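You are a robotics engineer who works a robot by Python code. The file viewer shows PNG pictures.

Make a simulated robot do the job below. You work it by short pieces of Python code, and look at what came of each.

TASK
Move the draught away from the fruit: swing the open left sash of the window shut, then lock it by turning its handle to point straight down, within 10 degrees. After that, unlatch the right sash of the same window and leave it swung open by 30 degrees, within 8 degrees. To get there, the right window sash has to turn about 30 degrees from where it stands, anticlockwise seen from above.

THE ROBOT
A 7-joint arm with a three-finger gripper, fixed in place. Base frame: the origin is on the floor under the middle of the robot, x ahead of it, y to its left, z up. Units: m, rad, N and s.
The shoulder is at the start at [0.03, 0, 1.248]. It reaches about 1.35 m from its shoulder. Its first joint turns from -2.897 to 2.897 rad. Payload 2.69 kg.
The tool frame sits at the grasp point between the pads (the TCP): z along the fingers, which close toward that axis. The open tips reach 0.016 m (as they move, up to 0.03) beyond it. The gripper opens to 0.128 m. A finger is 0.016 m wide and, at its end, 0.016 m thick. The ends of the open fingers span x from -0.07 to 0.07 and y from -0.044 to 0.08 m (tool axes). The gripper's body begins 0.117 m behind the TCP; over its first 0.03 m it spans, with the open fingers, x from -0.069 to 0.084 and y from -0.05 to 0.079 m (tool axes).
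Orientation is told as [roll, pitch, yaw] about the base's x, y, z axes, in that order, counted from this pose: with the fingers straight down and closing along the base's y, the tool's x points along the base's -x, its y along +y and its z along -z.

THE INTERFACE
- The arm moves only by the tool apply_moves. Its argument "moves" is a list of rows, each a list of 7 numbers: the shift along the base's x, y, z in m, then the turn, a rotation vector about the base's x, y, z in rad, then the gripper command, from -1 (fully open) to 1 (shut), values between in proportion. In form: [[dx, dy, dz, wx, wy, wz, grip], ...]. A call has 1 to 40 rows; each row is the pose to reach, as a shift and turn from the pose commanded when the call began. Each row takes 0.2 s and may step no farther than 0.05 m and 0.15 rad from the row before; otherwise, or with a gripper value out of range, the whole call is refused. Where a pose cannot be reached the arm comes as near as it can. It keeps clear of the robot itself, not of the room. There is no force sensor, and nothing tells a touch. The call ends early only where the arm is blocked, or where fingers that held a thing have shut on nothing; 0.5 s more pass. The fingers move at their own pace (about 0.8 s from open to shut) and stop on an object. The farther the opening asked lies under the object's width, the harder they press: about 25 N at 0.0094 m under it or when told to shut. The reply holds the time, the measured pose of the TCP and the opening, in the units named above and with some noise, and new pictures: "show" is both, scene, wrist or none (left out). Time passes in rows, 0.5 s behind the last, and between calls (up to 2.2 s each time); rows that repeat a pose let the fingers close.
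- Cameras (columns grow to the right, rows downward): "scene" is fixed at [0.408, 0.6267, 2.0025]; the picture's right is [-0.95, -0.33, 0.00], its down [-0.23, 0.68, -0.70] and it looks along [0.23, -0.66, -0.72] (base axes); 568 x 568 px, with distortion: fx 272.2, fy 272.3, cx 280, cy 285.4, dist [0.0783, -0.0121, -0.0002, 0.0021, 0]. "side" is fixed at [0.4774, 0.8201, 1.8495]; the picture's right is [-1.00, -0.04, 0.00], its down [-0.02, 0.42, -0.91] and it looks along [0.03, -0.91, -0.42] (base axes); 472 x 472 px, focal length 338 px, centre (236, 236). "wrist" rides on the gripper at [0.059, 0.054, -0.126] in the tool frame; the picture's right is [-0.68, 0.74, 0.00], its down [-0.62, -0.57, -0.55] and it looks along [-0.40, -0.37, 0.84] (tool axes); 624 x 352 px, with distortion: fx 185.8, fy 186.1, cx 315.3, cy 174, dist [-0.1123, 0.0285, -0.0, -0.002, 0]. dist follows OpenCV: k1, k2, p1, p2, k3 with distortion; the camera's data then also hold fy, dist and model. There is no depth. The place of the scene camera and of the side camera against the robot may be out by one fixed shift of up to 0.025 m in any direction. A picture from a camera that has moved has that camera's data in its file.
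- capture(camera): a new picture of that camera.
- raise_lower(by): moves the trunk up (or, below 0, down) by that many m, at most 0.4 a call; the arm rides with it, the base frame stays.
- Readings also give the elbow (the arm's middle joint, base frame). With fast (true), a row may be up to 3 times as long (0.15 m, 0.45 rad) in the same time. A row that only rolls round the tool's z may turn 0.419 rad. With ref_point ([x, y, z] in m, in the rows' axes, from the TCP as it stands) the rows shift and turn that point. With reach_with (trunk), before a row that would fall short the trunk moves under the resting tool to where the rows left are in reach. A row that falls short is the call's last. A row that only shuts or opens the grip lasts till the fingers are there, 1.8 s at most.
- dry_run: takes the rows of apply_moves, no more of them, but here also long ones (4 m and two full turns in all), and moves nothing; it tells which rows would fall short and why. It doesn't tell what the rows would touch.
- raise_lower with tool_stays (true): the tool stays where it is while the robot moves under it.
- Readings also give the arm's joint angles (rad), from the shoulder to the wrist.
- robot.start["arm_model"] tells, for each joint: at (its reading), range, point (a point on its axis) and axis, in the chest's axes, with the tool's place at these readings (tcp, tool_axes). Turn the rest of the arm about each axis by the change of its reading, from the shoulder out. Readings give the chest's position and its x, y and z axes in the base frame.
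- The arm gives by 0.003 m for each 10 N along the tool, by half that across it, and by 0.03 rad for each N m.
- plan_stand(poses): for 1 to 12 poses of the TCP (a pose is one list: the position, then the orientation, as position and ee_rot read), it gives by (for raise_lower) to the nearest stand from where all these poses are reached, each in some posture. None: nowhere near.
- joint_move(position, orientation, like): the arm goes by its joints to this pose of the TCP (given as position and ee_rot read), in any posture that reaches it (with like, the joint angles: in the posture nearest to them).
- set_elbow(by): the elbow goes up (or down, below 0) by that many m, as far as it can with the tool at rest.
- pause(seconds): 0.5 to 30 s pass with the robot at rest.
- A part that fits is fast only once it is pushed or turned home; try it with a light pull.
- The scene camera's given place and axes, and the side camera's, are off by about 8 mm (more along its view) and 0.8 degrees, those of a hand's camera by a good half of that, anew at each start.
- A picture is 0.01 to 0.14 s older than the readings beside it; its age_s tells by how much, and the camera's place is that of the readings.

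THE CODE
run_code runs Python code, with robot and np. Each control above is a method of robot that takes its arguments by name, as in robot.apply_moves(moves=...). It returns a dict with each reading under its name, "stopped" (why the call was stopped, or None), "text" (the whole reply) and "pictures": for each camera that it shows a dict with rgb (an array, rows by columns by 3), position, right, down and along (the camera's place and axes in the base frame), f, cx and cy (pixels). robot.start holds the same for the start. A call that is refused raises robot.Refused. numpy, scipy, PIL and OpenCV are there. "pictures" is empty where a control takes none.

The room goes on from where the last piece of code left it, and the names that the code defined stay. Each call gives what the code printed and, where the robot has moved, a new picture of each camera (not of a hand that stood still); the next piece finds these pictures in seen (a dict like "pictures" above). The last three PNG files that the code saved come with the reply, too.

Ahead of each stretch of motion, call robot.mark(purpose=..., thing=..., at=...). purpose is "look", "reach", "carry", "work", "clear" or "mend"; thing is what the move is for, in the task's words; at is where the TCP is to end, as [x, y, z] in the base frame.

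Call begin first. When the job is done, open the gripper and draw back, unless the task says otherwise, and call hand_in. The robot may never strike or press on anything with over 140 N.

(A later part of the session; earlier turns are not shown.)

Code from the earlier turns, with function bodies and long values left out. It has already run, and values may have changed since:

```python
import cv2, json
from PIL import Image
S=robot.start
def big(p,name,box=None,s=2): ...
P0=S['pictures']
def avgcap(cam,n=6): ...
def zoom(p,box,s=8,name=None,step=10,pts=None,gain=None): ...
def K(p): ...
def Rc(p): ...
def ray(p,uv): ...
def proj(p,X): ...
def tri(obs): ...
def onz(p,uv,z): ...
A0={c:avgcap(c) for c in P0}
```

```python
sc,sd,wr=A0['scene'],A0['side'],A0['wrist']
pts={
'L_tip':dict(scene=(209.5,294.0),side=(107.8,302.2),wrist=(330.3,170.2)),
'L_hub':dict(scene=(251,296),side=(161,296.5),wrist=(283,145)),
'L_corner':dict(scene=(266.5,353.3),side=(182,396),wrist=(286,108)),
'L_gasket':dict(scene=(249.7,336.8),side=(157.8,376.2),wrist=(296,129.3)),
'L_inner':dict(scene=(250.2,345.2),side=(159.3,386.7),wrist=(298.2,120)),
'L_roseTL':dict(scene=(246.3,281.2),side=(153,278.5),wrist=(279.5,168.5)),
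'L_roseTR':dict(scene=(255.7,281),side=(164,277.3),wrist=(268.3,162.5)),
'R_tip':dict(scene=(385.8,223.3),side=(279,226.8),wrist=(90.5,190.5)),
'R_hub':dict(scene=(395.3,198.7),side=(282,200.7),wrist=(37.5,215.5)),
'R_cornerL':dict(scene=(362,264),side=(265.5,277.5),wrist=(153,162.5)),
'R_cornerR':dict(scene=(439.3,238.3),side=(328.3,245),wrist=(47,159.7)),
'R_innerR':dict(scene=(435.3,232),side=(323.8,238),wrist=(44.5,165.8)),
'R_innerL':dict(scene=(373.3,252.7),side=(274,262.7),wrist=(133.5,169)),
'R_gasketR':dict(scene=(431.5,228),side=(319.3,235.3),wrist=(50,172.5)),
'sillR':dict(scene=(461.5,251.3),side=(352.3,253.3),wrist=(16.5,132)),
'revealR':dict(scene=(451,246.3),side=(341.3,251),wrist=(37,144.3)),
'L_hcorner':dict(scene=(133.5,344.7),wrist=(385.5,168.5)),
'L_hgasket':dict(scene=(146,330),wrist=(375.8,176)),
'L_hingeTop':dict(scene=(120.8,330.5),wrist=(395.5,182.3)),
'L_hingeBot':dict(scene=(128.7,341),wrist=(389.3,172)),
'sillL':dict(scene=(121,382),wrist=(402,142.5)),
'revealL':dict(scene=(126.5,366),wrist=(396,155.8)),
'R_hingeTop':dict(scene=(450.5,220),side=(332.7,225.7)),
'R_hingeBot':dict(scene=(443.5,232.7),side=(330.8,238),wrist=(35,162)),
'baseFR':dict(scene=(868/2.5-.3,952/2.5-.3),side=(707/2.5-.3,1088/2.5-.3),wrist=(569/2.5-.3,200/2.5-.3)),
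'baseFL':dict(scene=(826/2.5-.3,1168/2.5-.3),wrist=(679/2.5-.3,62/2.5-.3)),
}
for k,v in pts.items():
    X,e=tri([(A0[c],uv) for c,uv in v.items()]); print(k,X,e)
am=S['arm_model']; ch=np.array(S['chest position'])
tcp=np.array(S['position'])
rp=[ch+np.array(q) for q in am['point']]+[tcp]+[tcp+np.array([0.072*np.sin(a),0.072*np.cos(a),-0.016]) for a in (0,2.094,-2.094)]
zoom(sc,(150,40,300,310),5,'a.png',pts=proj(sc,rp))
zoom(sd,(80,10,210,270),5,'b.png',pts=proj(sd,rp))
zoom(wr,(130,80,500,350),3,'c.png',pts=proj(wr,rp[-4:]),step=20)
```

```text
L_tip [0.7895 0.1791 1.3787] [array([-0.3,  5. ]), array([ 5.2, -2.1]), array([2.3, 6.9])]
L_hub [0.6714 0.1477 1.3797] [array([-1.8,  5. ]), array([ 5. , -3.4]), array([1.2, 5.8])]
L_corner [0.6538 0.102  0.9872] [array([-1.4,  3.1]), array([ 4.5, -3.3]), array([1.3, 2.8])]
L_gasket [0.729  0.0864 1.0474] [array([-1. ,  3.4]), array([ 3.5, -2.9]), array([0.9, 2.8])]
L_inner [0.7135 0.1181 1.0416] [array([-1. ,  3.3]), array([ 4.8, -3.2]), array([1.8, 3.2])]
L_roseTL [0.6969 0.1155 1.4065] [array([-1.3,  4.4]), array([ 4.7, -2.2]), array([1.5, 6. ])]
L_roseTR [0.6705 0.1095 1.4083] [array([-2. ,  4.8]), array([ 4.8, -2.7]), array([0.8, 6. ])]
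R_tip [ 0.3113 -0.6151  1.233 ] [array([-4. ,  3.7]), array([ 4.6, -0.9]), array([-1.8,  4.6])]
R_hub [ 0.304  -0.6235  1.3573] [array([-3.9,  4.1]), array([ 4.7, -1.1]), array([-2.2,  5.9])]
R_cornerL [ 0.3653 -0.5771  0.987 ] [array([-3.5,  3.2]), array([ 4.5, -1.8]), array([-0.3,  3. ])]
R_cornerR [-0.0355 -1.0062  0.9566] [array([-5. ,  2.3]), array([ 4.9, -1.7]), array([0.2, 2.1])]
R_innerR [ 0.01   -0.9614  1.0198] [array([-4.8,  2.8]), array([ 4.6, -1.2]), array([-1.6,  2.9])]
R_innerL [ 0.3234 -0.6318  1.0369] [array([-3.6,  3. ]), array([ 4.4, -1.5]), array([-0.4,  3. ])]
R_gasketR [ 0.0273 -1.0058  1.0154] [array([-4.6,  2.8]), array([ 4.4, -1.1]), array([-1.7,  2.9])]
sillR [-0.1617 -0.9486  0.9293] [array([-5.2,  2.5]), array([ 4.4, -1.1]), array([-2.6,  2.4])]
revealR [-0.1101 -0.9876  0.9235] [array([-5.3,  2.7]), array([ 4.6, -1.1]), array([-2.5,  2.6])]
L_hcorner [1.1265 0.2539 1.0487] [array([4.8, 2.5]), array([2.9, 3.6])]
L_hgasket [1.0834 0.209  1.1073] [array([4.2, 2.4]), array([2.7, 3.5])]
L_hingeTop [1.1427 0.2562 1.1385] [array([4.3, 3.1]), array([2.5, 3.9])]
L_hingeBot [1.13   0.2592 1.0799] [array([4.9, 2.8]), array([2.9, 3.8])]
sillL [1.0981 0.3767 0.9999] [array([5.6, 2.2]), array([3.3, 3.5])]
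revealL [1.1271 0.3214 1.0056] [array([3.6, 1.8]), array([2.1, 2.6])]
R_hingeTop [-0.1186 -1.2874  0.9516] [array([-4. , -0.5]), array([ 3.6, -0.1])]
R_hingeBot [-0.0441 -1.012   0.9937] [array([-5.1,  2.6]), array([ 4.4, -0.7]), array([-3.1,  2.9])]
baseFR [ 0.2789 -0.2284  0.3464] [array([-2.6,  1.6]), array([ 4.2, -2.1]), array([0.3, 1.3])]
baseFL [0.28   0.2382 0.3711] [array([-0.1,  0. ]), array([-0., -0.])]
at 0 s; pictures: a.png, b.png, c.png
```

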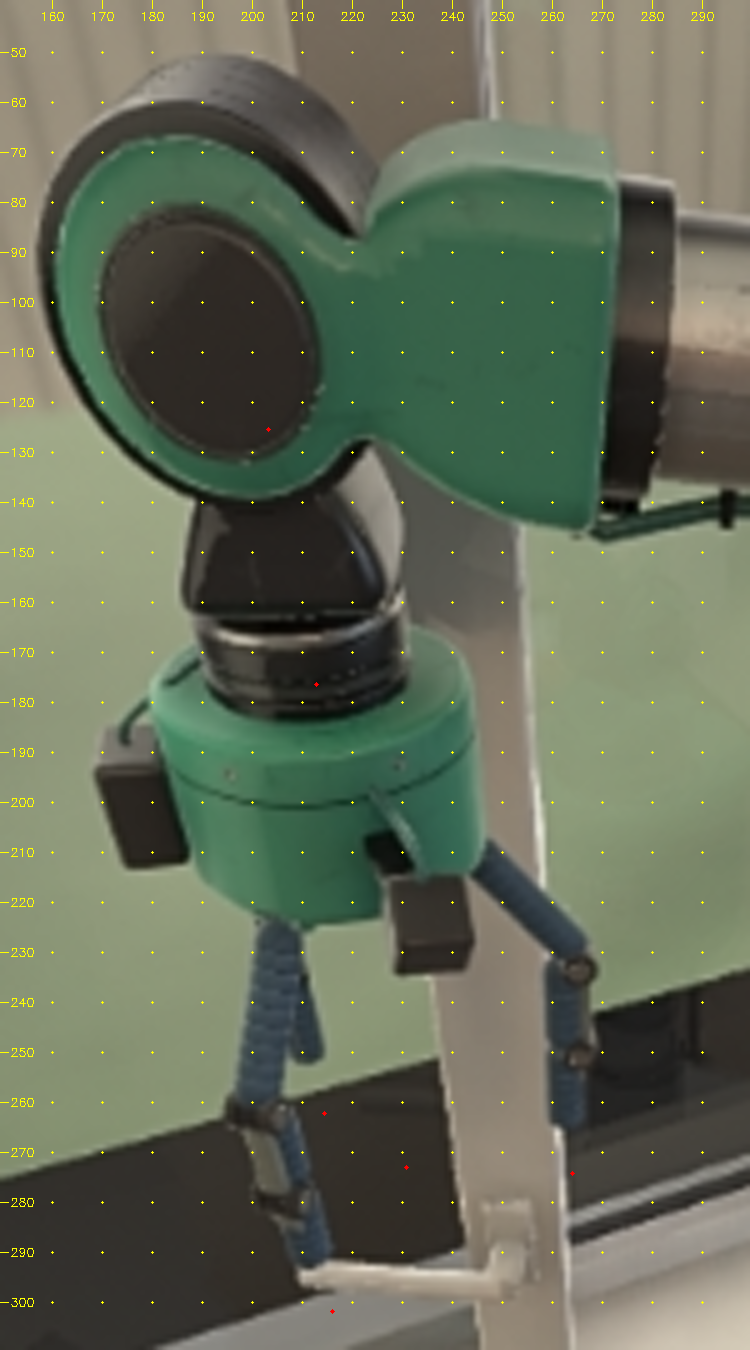

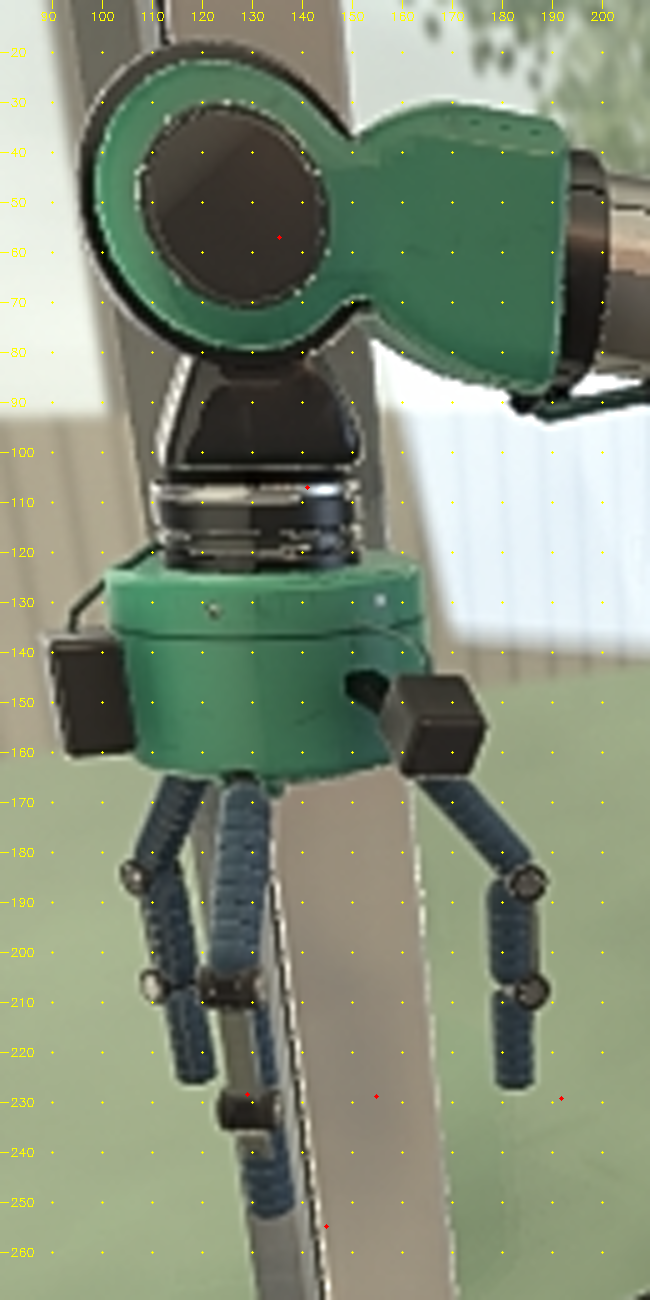

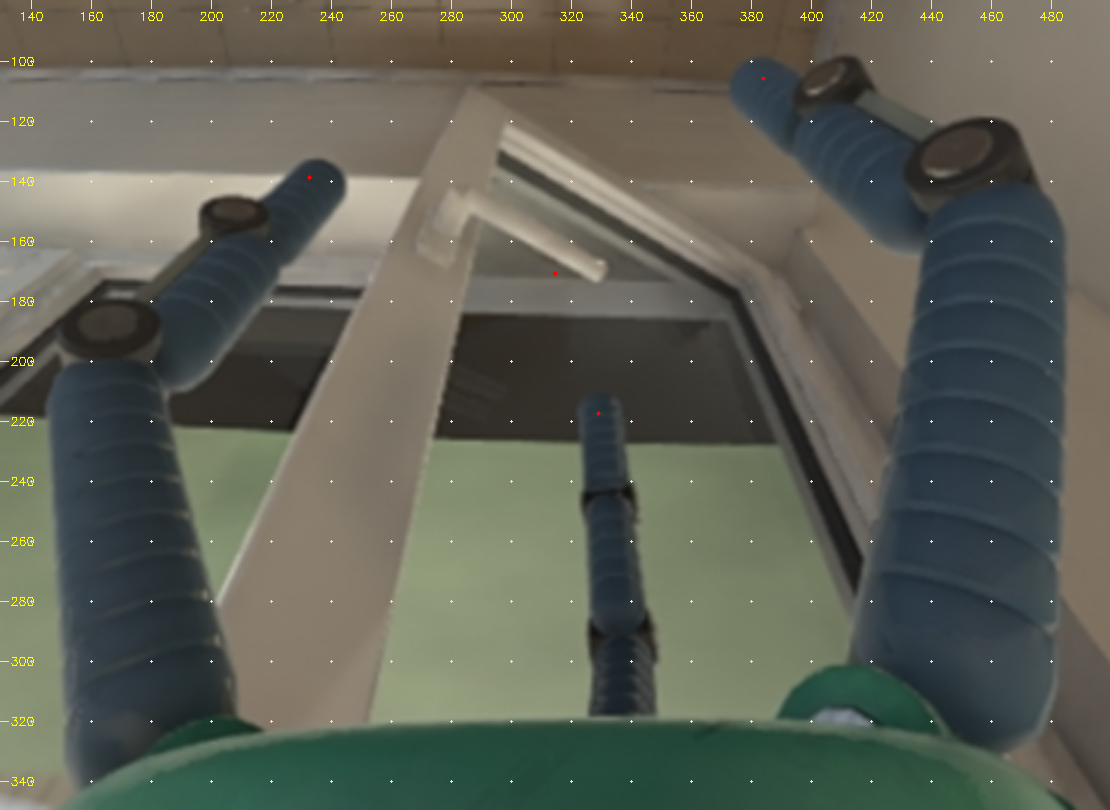

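```python
from scipy.optimize import least_squares
from scipy.spatial.transform import Rotation as Rot
def adj(p,d):
    q=dict(p);R=Rot.from_rotvec(d[3:6]).as_matrix()@Rc(p)
    q['position']=np.array(p['position'])+d[:3];q['right'],q['down'],q['along']=R.T;return q
tips=[tcp+np.array([0.072*np.sin(a),0.072*np.cos(a),-0.014]) for a in (0,2.0944,-2.0944)]
known=[(tips[0],dict(scene=(212,290.5),side=(133.8,251),wrist=(384,106.5))),(tips[1],dict(scene=(211.3,250),side=(118.8,224.8),wrist=(329,216.5))),(tips[2],dict(scene=(263,263.5),side=(182.5,225.8),wrist=(235,139.5)))]
names=list(pts)
X0=np.array([tri([(A0[c],uv) for c,uv in pts[k].items()])[0] for k in names])
cams=['scene','side','wrist']
def res(x,ret=False):
    sh=x[18:21]
    C={c:adj(A0[c],x[6*i:6*i+6]+(np.r_[sh,0,0,0] if c!='wrist' else 0)) for i,c in enumerate(cams)}
    X=dict(zip(names,x[21:].reshape(-1,3)));r=[]
    for k in names:
        for c,uv in pts[k].items(): r+=list((proj(C[c],X[k])[0]-uv)/0.7)
    for Y,o in known:
        for c,uv in o.items(): r+=list((proj(C[c],Y)[0]-uv)/(1.0 if c!='wrist' else 2))
    for i,c in enumerate(cams):
        s=0.55 if c=='wrist' else 1
        r+=list(x[6*i:6*i+3]/(0.006*s))+list(x[6*i+3:6*i+6]/(0.01*s))
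    r+=list(sh/0.012)
    def same(ks,ax,s=0.002):
        v=np.array([X[k][ax] for k in ks]); return list((v-v.mean())/s)
    r+=same(['L_corner','R_cornerL','R_cornerR','L_hcorner'],2)+same(['L_gasket','R_gasketR','L_hgasket'],2)+same(['L_inner','R_innerR','R_innerL'],2)
    r+=same(['sillR','sillL','revealR','revealL'],2)+same(['L_hingeTop','R_hingeTop'],2)+same(['L_hingeBot','R_hingeBot'],2)+same(['baseFR','baseFL'],2)+same(['baseFR','baseFL'],0)
    r+=[(X['baseFR'][1]+X['baseFL'][1])/0.004]
    for ax in (0,1): r+=same(['L_hingeTop','L_hingeBot'],ax)+same(['R_hingeTop','R_hingeBot'],ax)
    if ret: return C,X
    return np.array(r)
sol=least_squares(res,np.r_[np.zeros(21),X0.ravel()],loss='soft_l1')
C,X=res(sol.x,True);print(sol.cost,sol.x[:21].reshape(-1,3))
cov=np.linalg.inv(sol.jac.T@sol.jac);sdv=np.sqrt(np.diag(cov))[21:].reshape(-1,3)
for k,s in zip(names,sdv): print(k,X[k],s,[np.round(proj(C[c],X[k])[0]-uv,1) for c,uv in pts[k].items()])
for Y,o in known: print([np.round(proj(C[c],Y)[0]-uv,1) for c,uv in o.items()])
def ang(a,b): d=X[b]-X[a]; return np.degrees(np.arctan2(d[1],d[0])),np.linalg.norm(d)
for a,b in[('sillR','sillL'),('revealR','revealL'),('R_cornerR','R_cornerL'),('L_corner','L_hcorner'),('L_gasket','L_hgasket'),('L_hub','L_tip'),('R_hingeBot','L_hingeBot')]: print(a,b,ang(a,b))
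```

```text
22.915219063217187 [[ 0.0037 -0.0041 -0.018 ]
 [ 0.0102  0.0123  0.0137]
 [-0.0052  0.0019  0.0045]
 [-0.0004  0.0102 -0.0079]
 [-0.0016  0.0007  0.0046]
 [-0.001  -0.002  -0.0013]
 [-0.0033 -0.0075 -0.0115]]
L_tip [0.7783 0.1826 1.371 ] [0.0031 0.0031 0.0048] [array([ 0.1, -0.1]), array([0.1, 0.1]), array([0.2, 0.1])]
L_hub [0.6637 0.1467 1.3658] [0.0021 0.0034 0.0049] [array([-0.4,  0.5]), array([ 0.1, -0.1]), array([-0.2,  0.1])]
L_corner [0.6438 0.101  0.9724] [0.0037 0.0045 0.0108] [array([-0.1,  0. ]), array([ 0.1, -0.2]), array([ 0.1, -0.1])]
L_gasket [0.7199 0.0837 1.0304] [0.0043 0.0052 0.0104] [array([ 0.3, -0.3]), array([-1.2,  0.3]), array([-0.7, -0.4])]
L_inner [0.7034 0.1184 1.029 ] [0.0037 0.0043 0.01  ] [array([ 0. , -0.1]), array([ 0.1, -0.2]), array([ 0.4, -0.1])]
L_roseTL [0.6887 0.1154 1.3951] [0.0024 0.0041 0.0049] [array([ 0.2, -0.9]), array([-0.1,  0.2]), array([ 0.1, -0.3])]
L_roseTR [0.6629 0.1085 1.3953] [0.0021 0.004  0.0048] [array([-0.2, -0.1]), array([-0.1,  0.1]), array([-0.2, -0.1])]
R_tip [ 0.3106 -0.5781  1.2407] [0.0066 0.0172 0.0096] [array([-0. ,  0.2]), array([0. , 0.1]), array([-0.1,  0.2])]
R_hub [ 0.3076 -0.5666  1.3696] [0.0063 0.0157 0.007 ] [array([0.2, 0.2]), array([-0.1, -0.3]), array([0., 0.])]
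R_cornerL [ 0.3559 -0.5797  0.9729] [0.0067 0.0131 0.011 ] [array([0.2, 0.1]), array([ 0.5, -0. ]), array([0.6, 0.3])]
R_cornerR [-0.0294 -0.9636  0.9727] [0.0118 0.0194 0.011 ] [array([-0. , -0.5]), array([ 0.5, -1.1]), array([ 0.5, -0.7])]
R_innerR [ 0.0143 -0.9249  1.0294] [0.011  0.0181 0.0102] [array([ 0.1, -0. ]), array([ 0. , -0.2]), array([ 0.1, -0.1])]
R_innerL [ 0.3159 -0.6251  1.0296] [0.007  0.0136 0.0102] [array([ 0.4, -0.3]), array([0.3, 0.1]), array([0.8, 0.1])]
R_gasketR [ 0.0349 -0.9579  1.0299] [0.011  0.0193 0.0105] [array([-0.1,  0. ]), array([-0.2, -0.1]), array([-0.1, -0.2])]
sillR [-0.1617 -0.9312  0.93  ] [0.0141 0.0197 0.0126] [array([0.2, 0.2]), array([-0.2,  0.2]), array([-0.1,  0.2])]
revealR [-0.1061 -0.9595  0.9297] [0.0134 0.0201 0.0126] [array([-0.5,  0.4]), array([-0.1,  0.1]), array([-0.4,  0.2])]
L_hcorner [1.1684 0.2465 0.9726] [0.0103 0.0047 0.0111] [array([0.5, 0.3]), array([0.5, 0.6])]
L_hgasket [1.1262 0.1963 1.0301] [0.0095 0.0044 0.0106] [array([0.3, 0.1]), array([0.3, 0.2])]
L_hingeTop [1.1762 0.2511 1.0798] [0.0109 0.004  0.011 ] [array([-0.1, -0. ]), array([-0.1,  0.2])]
L_hingeBot [1.1769 0.2507 0.9981] [0.0109 0.0042 0.012 ] [array([0.3, 0.9]), array([0.1, 0.5])]
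sillL [1.1316 0.3784 0.9299] [0.011  0.0047 0.0127] [array([0.6, 0.4]), array([0.6, 1.2])]
revealL [1.1639 0.3189 0.9301] [0.0108 0.0045 0.0127] [array([-0.4, -0. ]), array([-0.8, -0.2])]
R_hingeTop [-0.042  -0.985   1.0804] [0.0122 0.0211 0.0111] [array([-0.1,  0.3]), array([-0.1, -0.2])]
R_hingeBot [-0.0415 -0.9848  0.9973] [0.0124 0.0209 0.0118] [array([-0.1, -0. ]), array([-0.2,  0.6]), array([-0.3,  0.2])]
baseFR [ 0.2638 -0.2368  0.3179] [0.0085 0.0045 0.0192] [array([-1. , -0.4]), array([0.1, 0.3]), array([-0.2, -0.1])]
baseFL [0.2646 0.2362 0.3175] [0.0084 0.0038 0.0193] [array([-0.2, -0.1]), array([-0.3, -0.6])]
[array([-0.4,  0.1]), array([ 0.1, -0. ]), array([-0.7, -0.2])]
[array([-0.3, -0.2]), array([ 0.1, -0.3]), array([ 0.4, -0.4])]
[array([-0.1, -0.6]), array([0.3, 0. ]), array([-0.2, -0.5])]
sillR sillL (np.float64(45.359665575312874), np.float64(1.8405995809495714))
revealR revealL (np.float64(45.18946614888906), np.float64(1.8019651012309983))
R_cornerR R_cornerL (np.float64(44.89595692944664), np.float64(0.5439466525558068))
L_corner L_hcorner (np.float64(15.50255054310161), np.float64(0.5444008491717844))
L_gasket L_hgasket (np.float64(15.483835129444682), np.float64(0.4216659292451287))
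L_hub L_tip (np.float64(17.37252661083242), np.float64(0.12020115026653098))
R_hingeBot L_hingeBot (np.float64(45.399291103754294), np.float64(1.7352422914130647))
at 0 s; pictures: none, as the robot has not moved
```

```python
R0=np.diag([-1.,1,-1]);UP=np.array([0,0,1.])
def e2R(e): return Rot.from_euler('xyz',e).as_matrix()@R0
def R2e(R): return Rot.from_matrix(R@R0.T).as_euler('xyz')
def rv(v): return Rot.from_rotvec(v).as_matrix()
def lg(R): return Rot.from_matrix(R).as_rotvec()
def un(deg): a=np.radians(deg); return np.array([np.cos(a),np.sin(a),0]),np.array([-np.sin(a),np.cos(a),0])
def fk(q,chest=ch):
    R=np.eye(3);t=np.zeros(3);P=[]
    for i in range(7):
        a=np.array(am['axis'][i]);a/=np.linalg.norm(a);p=np.array(am['point'][i]);P.append(R@p+t+chest)
        Ri=rv(a*(q[i]-am['at'][i]));t=R@(p-Ri@p)+t;R=R@Ri
    return R@np.array(am['tcp'])+t+chest,R@np.array(am['tool_axes']).T,np.array(P)
G=dict(HL=np.array([1.1765,0.251,1.369]),HR=np.array([-0.036,-0.975,1.369]),aL=15.5,aW=45.3,r=0.522,off=0.040)
def grasp(side,a,th,sg,back=0.009,d=0.07):
    # th: lever direction, anticlockwise seen from the room, 0 = left, 90 = down, 180 = right
    u,n=un(a); hub=(G['HL']-G['r']*u if side=='L' else G['HR']+G['r']*u)+G['off']*n
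    l=rv(n*np.radians(th))@u; z=-n; x=sg*l; y=np.cross(z,x)
    return hub+d*l+back*n-0.0055*y,np.array([x,y,z]).T
cmd=[tcp.copy(),e2R([0,0,0])]
def rows(poses,g):
    g=np.broadcast_to(g,len(poses))
    return [[float(v) for v in np.r_[p-cmd[0],lg(R@cmd[1].T),gi]] for (p,R),gi in zip(poses,g)]
for sg in (-1,1):
    plan=[grasp('L',15.5,0,sg,0.08),grasp('L',15.5,0,sg),grasp('L',30,0,sg),grasp('L',45.3,0,sg),grasp('L',45.3,45,sg),grasp('L',45.3,90,sg),grasp('L',45.3,90,sg,0.08),grasp('R',45.3,90,sg,0.08),grasp('R',45.3,90,sg),grasp('R',45.3,135,sg),grasp('R',45.3,180,sg),grasp('R',60,180,sg),grasp('R',75.3,180,sg),grasp('R',75.3,180,sg,0.1)]
    for p,R in plan: print(p,R2e(R),'wrist',p-0.28*R[:,2])
    r=robot.dry_run(moves=rows(plan,-1));print(r['text'])
    print(robot.plan_stand(poses=[list(p)+list(R2e(R)) for p,R in plan[1:13]])['text'])
```

```text
[0.7089 0.2458 1.3745] [-1.5708  0.      0.2705] wrist [0.634  0.5157 1.3745]
[0.7278 0.1774 1.3745] [-1.5708  0.      0.2705] wrist [0.653  0.4472 1.3745]
[0.7606 0.0674 1.3745] [-1.5708  0.      0.5236] wrist [0.6206 0.3099 1.3745]
[ 0.8237 -0.0358  1.3745] [-1.5708  0.      0.7906] wrist [0.6247 0.1611 1.3745]
[ 0.8121 -0.0476  1.3234] [-1.5708  0.7854  0.7906] wrist [0.613  0.1493 1.3234]
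solution.py:74: UserWarning: Gimbal lock detected. Setting third angle to zero since it is not possible to uniquely determine all angles.
[ 0.7784 -0.0817  1.299 ] [-2.3614  1.5708  0.    ] wrist [0.5793 0.1153 1.299 ]
[ 0.7279 -0.0317  1.299 ] [-2.3614  1.5708  0.    ] wrist [0.5289 0.1652 1.299 ]
[ 0.2497 -0.5156  1.299 ] [-2.3614  1.5708  0.    ] wrist [ 0.0507 -0.3187  1.299 ]
[ 0.3002 -0.5656  1.299 ] [-2.3614  1.5708  0.    ] wrist [ 0.1012 -0.3686  1.299 ]
[ 0.2643 -0.6019  1.3156] [ 1.5708  0.7854 -2.351 ] wrist [ 0.0652 -0.405   1.3156]
[ 0.2471 -0.6193  1.3635] [ 1.5708  0.     -2.351 ] wrist [ 0.0481 -0.4223  1.3635]
[ 0.1476 -0.5591  1.3635] [ 1.5708  0.     -2.0944] wrist [-0.0949 -0.4191  1.3635]
[ 0.0313 -0.5254  1.3635] [ 1.5708  0.     -1.8274] wrist [-0.2395 -0.4543  1.3635]
[-0.0567 -0.5023  1.3635] [ 1.5708  0.     -1.8274] wrist [-0.3276 -0.4312  1.3635]
would fall short: row 8, 9, 10 (row 8: joint 2, 5 at its end (1 is at the shoulder); short by 0.246 m and 0.017 rad; another posture of the arm reaches the last pose; with reach_with the robot looks for a place from which the rows are in reach)
by: 0.1
[0.7089 0.2458 1.3635] [ 1.5708  0.     -2.8711] wrist [0.634  0.5157 1.3635]
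[0.7278 0.1774 1.3635] [ 1.5708  0.     -2.8711] wrist [0.653  0.4472 1.3635]
[0.7606 0.0674 1.3635] [ 1.5708  0.     -2.618 ] wrist [0.6206 0.3099 1.3635]
[ 0.8237 -0.0358  1.3635] [ 1.5708  0.     -2.351 ] wrist [0.6247 0.1611 1.3635]
[ 0.8066 -0.0532  1.3156] [ 1.5708 -0.7854 -2.351 ] wrist [0.6076 0.1438 1.3156]
[ 0.7706 -0.0895  1.299 ] [-0.7802 -1.5708  0.    ] wrist [0.5716 0.1075 1.299 ]
[ 0.7202 -0.0395  1.299 ] [-0.7802 -1.5708  0.    ] wrist [0.5211 0.1574 1.299 ]
[ 0.242  -0.5235  1.299 ] [-0.7802 -1.5708  0.    ] wrist [ 0.043  -0.3265  1.299 ]
[ 0.2925 -0.5734  1.299 ] [-0.7802 -1.5708  0.    ] wrist [ 0.0935 -0.3765  1.299 ]
[ 0.2588 -0.6074  1.3234] [-1.5708 -0.7854  0.7906] wrist [ 0.0598 -0.4105  1.3234]
[ 0.2471 -0.6193  1.3745] [-1.5708 -0.      0.7906] wrist [ 0.0481 -0.4223  1.3745]
[ 0.1476 -0.5591  1.3745] [-1.5708 -0.      1.0472] wrist [-0.0949 -0.4191  1.3745]
[ 0.0313 -0.5254  1.3745] [-1.5708 -0.      1.3142] wrist [-0.2395 -0.4543  1.3745]
[-0.0567 -0.5023  1.3745] [-1.5708 -0.      1.3142] wrist [-0.3276 -0.4312  1.3745]
would fall short: row 1, 2, 3, 4, 5, 8, 9, 10, 11, 12, 13, 14 (row 1: joint 3, 7 at its end (1 is at the shoulder); short by 0.049 m and 0.576 rad; another posture of the arm reaches the last pose; with reach_with the robot looks for a place from which the rows are in reach)
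by: 0.0
at 0 s; pictures: scene, wrist, side
```

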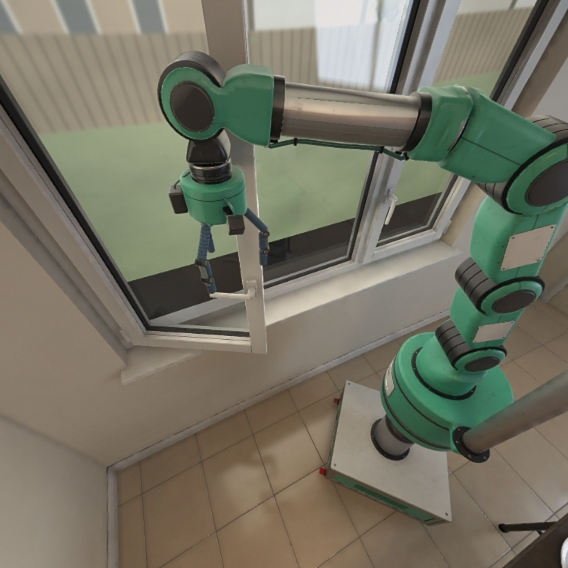

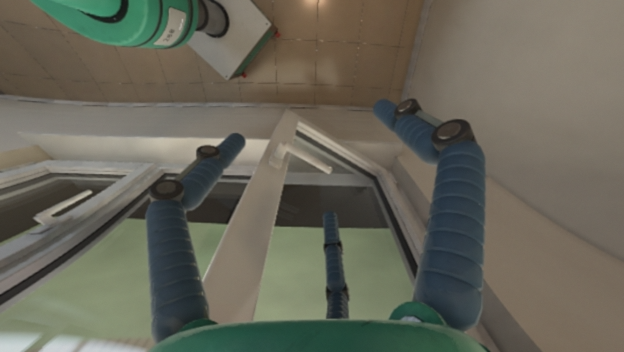

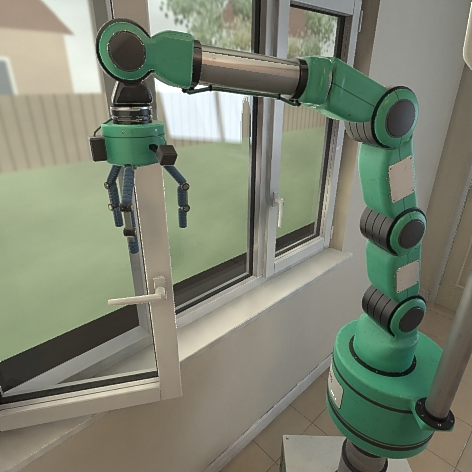

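```python
import warnings; warnings.filterwarnings('ignore')
lim=np.array(am['range'])
def ik(p,R,q0,chest=ch,w=0.003):
    f=lambda q:(lambda o:np.r_[o[0]-p,0.3*lg(o[1]@R.T),w*(q-q0)])(fk(q,chest))
    s=least_squares(f,np.clip(q0,lim[:,0]+1e-3,lim[:,1]-1e-3),bounds=(lim[:,0],lim[:,1]));return s.x,np.linalg.norm(s.fun[:6])
def interp(a,b,n):
    return [(a[0]+(b[0]-a[0])*t,rv(lg(b[1]@a[1].T)*t)@a[1]) for t in np.linspace(0,1,n+1)[1:]]
sg=-1
def pitched(P,deg,dp=0):
    u,n=un(45.3); return P[0]+dp,rv(u*np.radians(deg))@P[1]
a=grasp('L',45.3,90,sg,0.08);b=grasp('R',45.3,90,sg,0.08)
for pit,dz,dn in((0,0.15,-0.02),(40,0.0,0),(70,0,0.03)):
  mid=pitched(((a[0]+b[0])/2,a[1]),pit,dz*UP+dn*un(45.3)[1]);print('mid z axis',mid[1][:,2])
  plan=[grasp('L',15.5,0,sg,0.08),grasp('L',15.5,0,sg),grasp('L',45.3,0,sg),grasp('L',45.3,90,sg),a,mid,b,grasp('R',45.3,90,sg),grasp('R',45.3,135,sg),grasp('R',45.3,180,sg),grasp('R',60,180,sg),grasp('R',75.3,180,sg),grasp('R',75.3,180,sg,0.1)]
  q=np.array(S['joint angles']);cur=tuple(cmd)
  for P in plan:
    em=0
    for p,R in interp(cur,P,6): q,e=ik(p,R,q);em=max(em,e)
    cur=P;print(np.round(q,2),round(em,4),'elbow',fk(q)[2][3])
```

```text
mid z axis [ 0.7108 -0.7034  0.    ]
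[-0.71  0.55  0.2   1.48 -1.29  1.91  0.71] 0.0 elbow [0.308  0.2379 1.6527]
[-0.62  0.5   0.22  1.55 -1.34  1.84  0.73] 0.0 elbow [0.3125 0.2034 1.6669]
[-0.26  0.24  0.31  1.87 -1.98  1.23  0.92] 0.0 elbow [0.2683 0.0651 1.7275]
[-0.21  0.3   0.28  2.04 -2.09  1.29 -0.45] 0.0 elbow [0.293  0.0556 1.7177]
[-0.32  0.25  0.29  2.11 -2.    1.36 -0.44] 0.0 elbow [0.2655 0.0784 1.7279]
[ 0.32 -0.34  0.17  2.55 -2.54  0.91 -0.4 ] 0.0 elbow [-0.0592  0.0304  1.7871]
[ 1.   -1.47  1.63  1.93 -2.86  0.47 -0.25] 0.1211 elbow [-0.069   0.1559  1.5409]
[ 0.99 -1.25  1.66  1.73 -2.86  0.5  -0.25] 0.1196 elbow [-0.032   0.0938  1.5697]
[ 1.06 -1.23  1.66  1.66 -2.86  0.44 -1.05] 0.1362 elbow [-0.0208  0.0909  1.5724]
[ 1.11 -1.26  1.66  1.58 -2.86  0.31 -1.85] 0.1413 elbow [-0.0215  0.1036  1.5685]
[ 1.15 -1.47  1.54  1.82 -2.86  0.16 -1.9 ] 0.2342 elbow [-0.0546  0.1913  1.5481]
[ 2.07 -0.86  1.66  1.05 -1.8  -1.71 -3.  ] 0.3093 elbow [ 0.02   -0.0169  1.5878]
[ 2.23 -0.69  1.66  0.89 -1.8  -1.92 -3.  ] 0.1744 elbow [-0.0175 -0.06    1.5797]
mid z axis [ 0.5445 -0.5388 -0.6428]
[-0.71  0.55  0.2   1.48 -1.29  1.91  0.71] 0.0 elbow [0.308  0.2379 1.6527]
[-0.62  0.5   0.22  1.55 -1.34  1.84  0.73] 0.0 elbow [0.3125 0.2034 1.6669]
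[-0.26  0.24  0.31  1.87 -1.98  1.23  0.92] 0.0 elbow [0.2683 0.0651 1.7275]
[-0.21  0.3   0.28  2.04 -2.09  1.29 -0.45] 0.0 elbow [0.293  0.0556 1.7177]
[-0.32  0.25  0.29  2.11 -2.    1.36 -0.44] 0.0 elbow [0.2655 0.0784 1.7279]
[ 0.38 -0.21 -0.    2.54 -1.64  0.3  -1.23] 0.0001 elbow [-0.0346  0.0266  1.7966]
[ 1.   -1.47  1.63  1.93 -2.86  0.47 -0.25] 0.1211 elbow [-0.069   0.1559  1.5409]
[ 0.99 -1.25  1.66  1.73 -2.86  0.5  -0.25] 0.1196 elbow [-0.032   0.0938  1.5697]
[ 1.06 -1.23  1.66  1.66 -2.86  0.44 -1.05] 0.1362 elbow [-0.0208  0.0909  1.5724]
[ 1.11 -1.26  1.66  1.58 -2.86  0.31 -1.85] 0.1413 elbow [-0.0215  0.1036  1.5685]
[ 1.15 -1.47  1.54  1.82 -2.86  0.16 -1.9 ] 0.2342 elbow [-0.0546  0.1913  1.5481]
[ 2.07 -0.86  1.66  1.05 -1.8  -1.71 -3.  ] 0.3093 elbow [ 0.02   -0.0169  1.5878]
[ 2.23 -0.69  1.66  0.89 -1.8  -1.92 -3.  ] 0.1744 elbow [-0.0175 -0.06    1.5797]
mid z axis [ 0.2431 -0.2406 -0.9397]
[-0.71  0.55  0.2   1.48 -1.29  1.91  0.71] 0.0 elbow [0.308  0.2379 1.6527]
[-0.62  0.5   0.22  1.55 -1.34  1.84  0.73] 0.0 elbow [0.3125 0.2034 1.6669]
[-0.26  0.24  0.31  1.87 -1.98  1.23  0.92] 0.0 elbow [0.2683 0.0651 1.7275]
[-0.21  0.3   0.28  2.04 -2.09  1.29 -0.45] 0.0 elbow [0.293  0.0556 1.7177]
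[-0.32  0.25  0.29  2.11 -2.    1.36 -0.44] 0.0 elbow [0.2655 0.0784 1.7279]
[ 0.47 -0.11 -0.08  2.34 -0.17  0.67 -2.71] 0.0001 elbow [-0.0038  0.0175  1.801 ]
[ 1.5  -0.16  0.53  2.41 -0.76 -1.31 -2.9 ] 0.0002 elbow [ 0.0362 -0.0991  1.76  ]
[ 1.38 -0.08  0.52  2.3  -0.64 -1.25 -2.91] 0.0 elbow [ 0.0561 -0.136   1.7515]
[ 1.51 -1.04  1.66  1.52 -1.13 -0.87 -3.  ] 0.0327 elbow [0.0273 0.0407 1.5861]
[ 1.45 -1.2   1.66  1.36 -1.76 -0.58 -3.  ] 0.1134 elbow [0.0181 0.0947 1.575 ]
[ 1.78 -1.24  1.66  1.38 -1.79 -1.12 -3.  ] 0.1365 elbow [0.052  0.1054 1.5712]
[ 2.07 -0.86  1.66  1.05 -1.8  -1.71 -3.  ] 0.1676 elbow [ 0.02   -0.0169  1.5878]
[ 2.23 -0.69  1.66  0.89 -1.8  -1.92 -3.  ] 0.1744 elbow [-0.0175 -0.06    1.5797]
at 0 s; pictures: none, as the robot has not moved
```

```python
def ease(n,ramp=2.0):
    v=np.minimum(1,np.minimum((np.arange(n)+1)/(ramp+1),(n-np.arange(n))/(ramp+1)));return np.cumsum(v)/v.sum()
def line(a,b,n,ramp=2.0): return [(a[0]+(b[0]-a[0])*t,rv(lg(b[1]@a[1].T)*t)@a[1]) for t in ease(n,ramp)]
def steps(poses):
    Q=[tuple(cmd)]+list(poses)
    return max(np.linalg.norm(b[0]-a[0]) for a,b in zip(Q,Q[1:])),max(np.linalg.norm(lg(b[1]@a[1].T)) for a,b in zip(Q,Q[1:]))
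LOG=[]
def go(poses,g):
    r=robot.apply_moves(moves=rows(poses,g))
    cmd[0],cmd[1]=poses[-1][0].copy(),poses[-1][1].copy()
    print(r['text']);print('stopped',r['stopped'],'err',np.array(r['position'])-cmd[0],lg(e2R(r['ee_rot'])@cmd[1].T));LOG.append(r);return r
pre=grasp('L',15.5,0,-1,0.08)
path=line(tuple(cmd),pre,14);print(steps(path))
robot.mark(purpose='reach',thing='handle of the left sash',at=[float(v) for v in grasp('L',15.5,0,-1)[0]])
r=go(path,-1)
```

```text
(np.float64(0.019199892712317528), np.float64(0.13241517521511428))
time: 3.3
position: [0.7114, 0.2488, 1.377]
ee_rot: [-1.571, -0.001, 0.277]
opening: 0.128
joint angles: [-0.707, 0.541, 0.222, 1.466, -1.297, 1.909, 0.705]
elbow: [0.3071, 0.2354, 1.6524]
joints allow a turn about the tool's z of: [2.269, -3.665]
trunk travel left (down, up): [-0.195, 0.155]
chest position: [-0.0007, 0.0008, 1.2477]
chest axes: [[1.0, 0.0004, 0.0002], [-0.0004, 1.0, 0.0], [-0.0002, 0.0, 1.0]]
stopped None err [0.0025 0.003  0.0025] [ 0.0001 -0.001   0.0065]
at 3 s; pictures: scene, wrist, side
```

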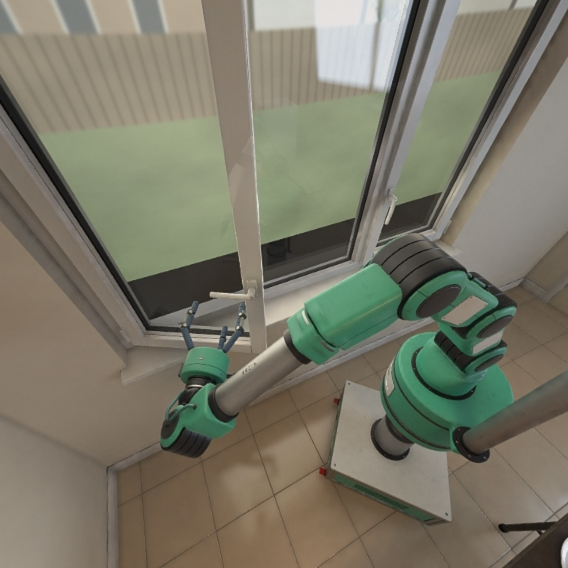

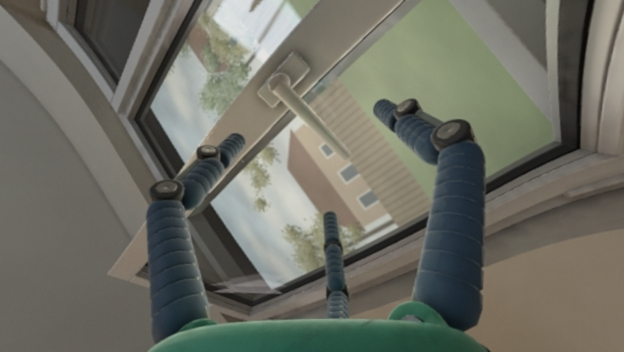

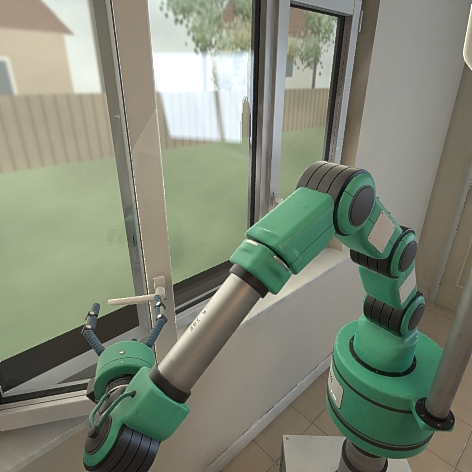

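```python
A1={c:avgcap(c) for c in P0}
r=robot.capture(camera='wrist');print(r['text']);print({k:v for k,v in A1['wrist'].items() if k!='rgb'})
w=A1['wrist']
zoom(w,(245,40,375,175),8,'a.png',gain=1,pts=proj(w,[X[k] for k in names]))
zoom(A1['scene'],(170,270,280,360),9,'b.png',gain=1)
zoom(A1['side'],(70,265,190,365),9,'c.png',gain=1)
```

```text
taken
{'position': array([0.618 , 0.3522, 1.3216]), 'right': array([ 0.6511,  0.1832, -0.7365]), 'down': array([0.4425, 0.6969, 0.5645]), 'along': array([ 0.6166, -0.6934,  0.3726]), 'f': 185.8, 'cx': 315.3, 'cy': 174.0, 'fy': 186.1, 'dist': array([-0.1123,  0.0285, -0.    , -0.002 ,  0.    ]), 'model': 'radial', 'age_s': 0.046}
at 3 s; pictures: a.png, b.png, c.png
```

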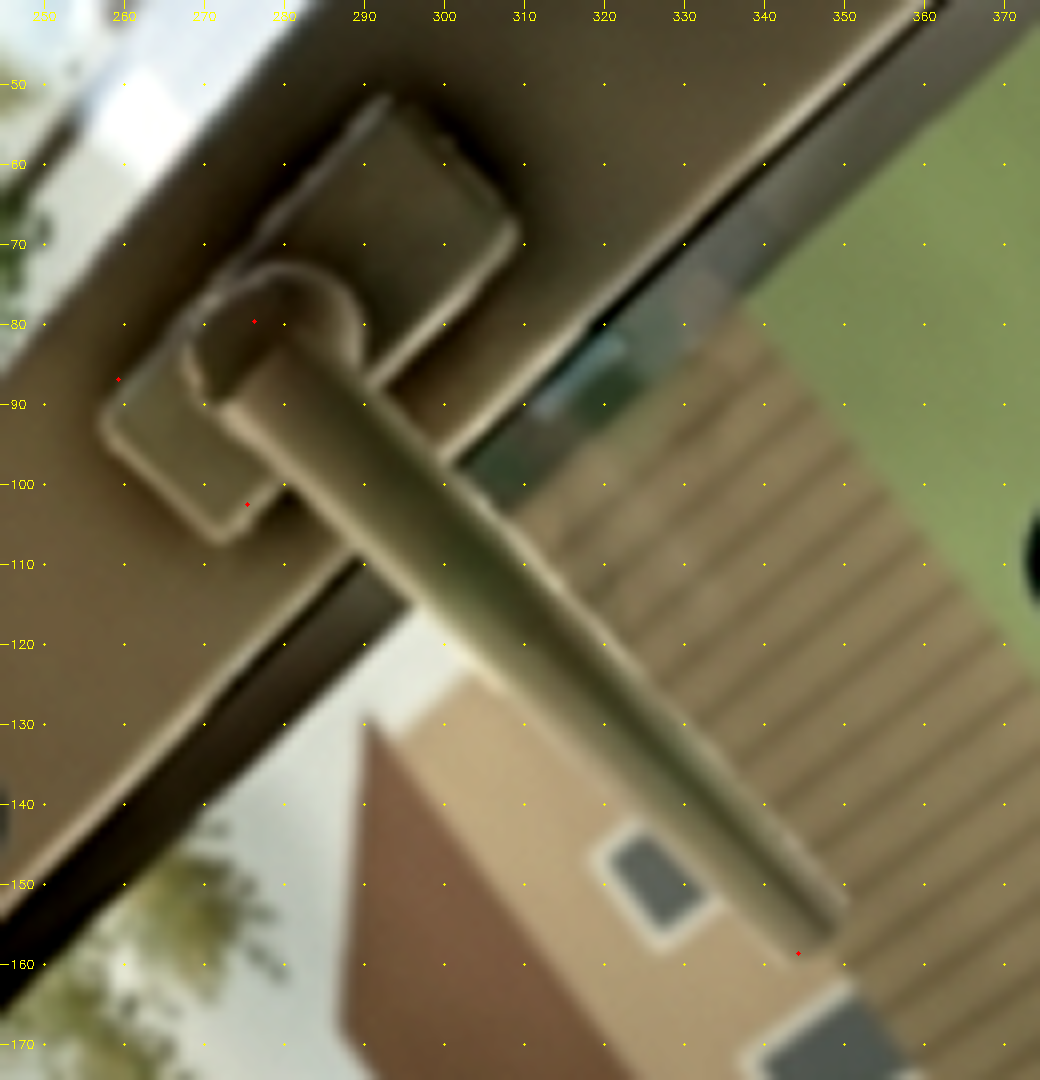

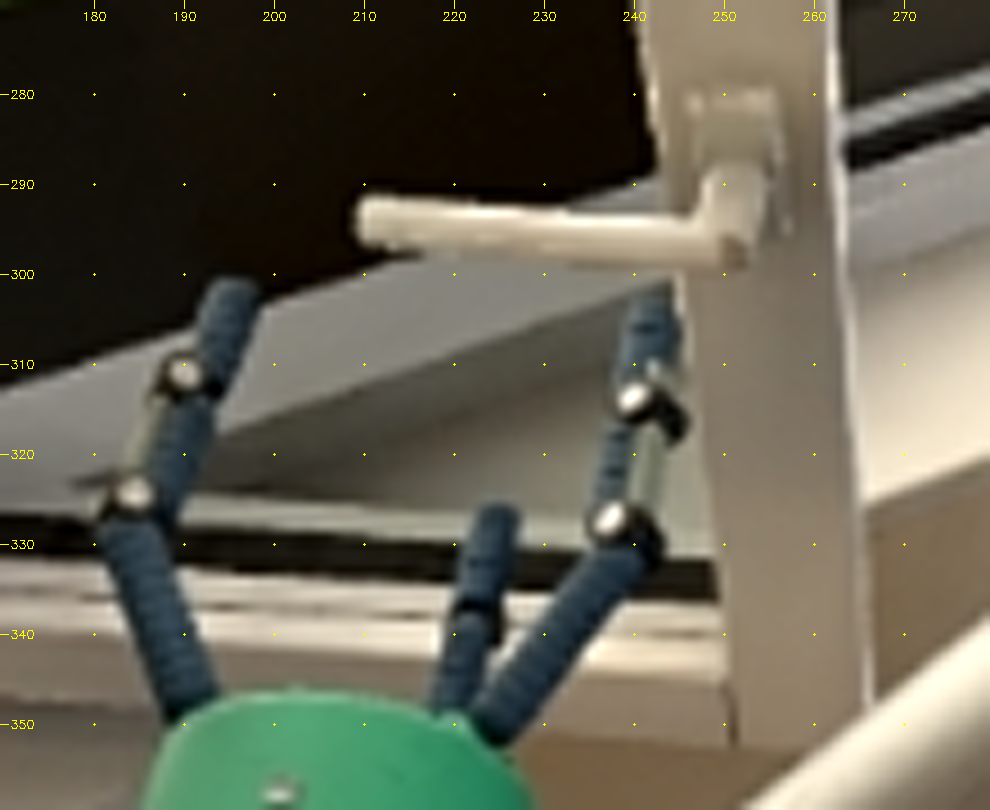

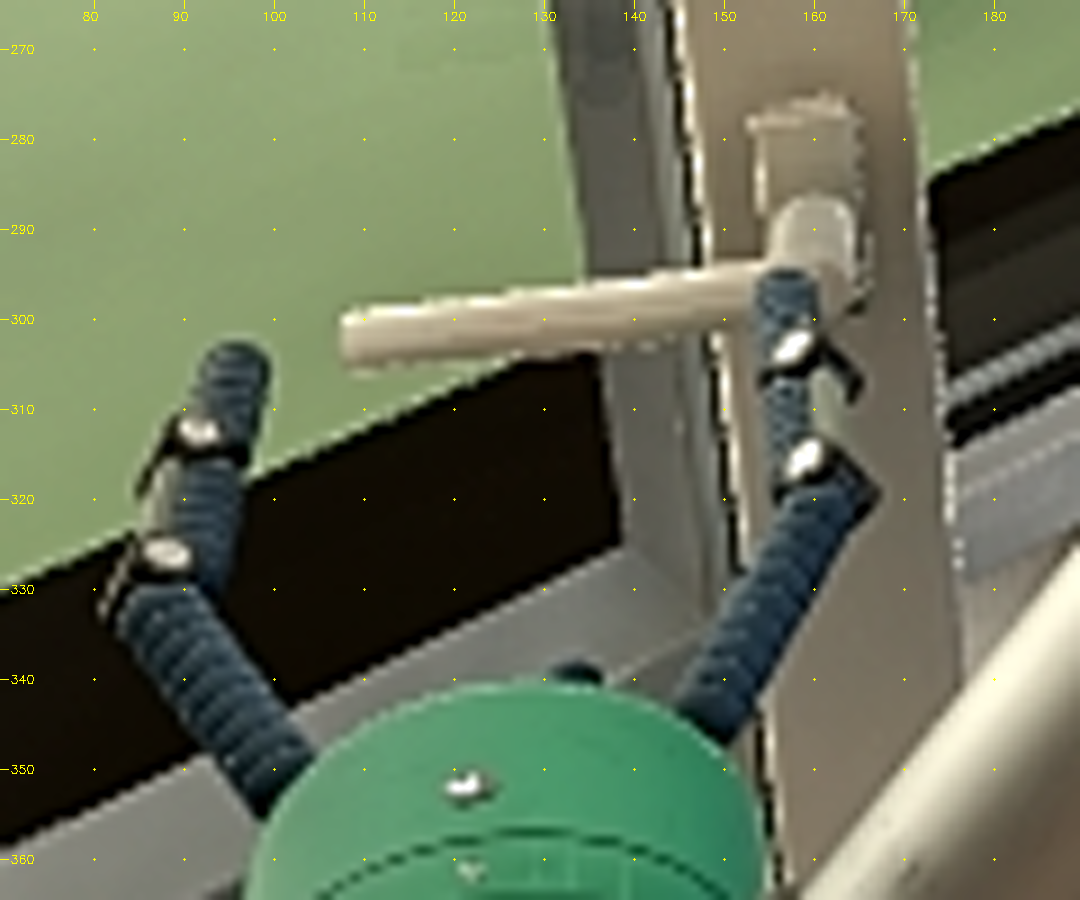

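```python
zoom(w,(520,110,624,230),9,'a.png',gain=1,pts=proj(w,[X[k] for k in names]))
zoom(w,(80,190,300,330),6,'b.png',gain=1)
zoom(w,(0,0,200,150),6,'c.png',gain=1)
```

```text
at 3 s; pictures: a.png, b.png, c.png
```

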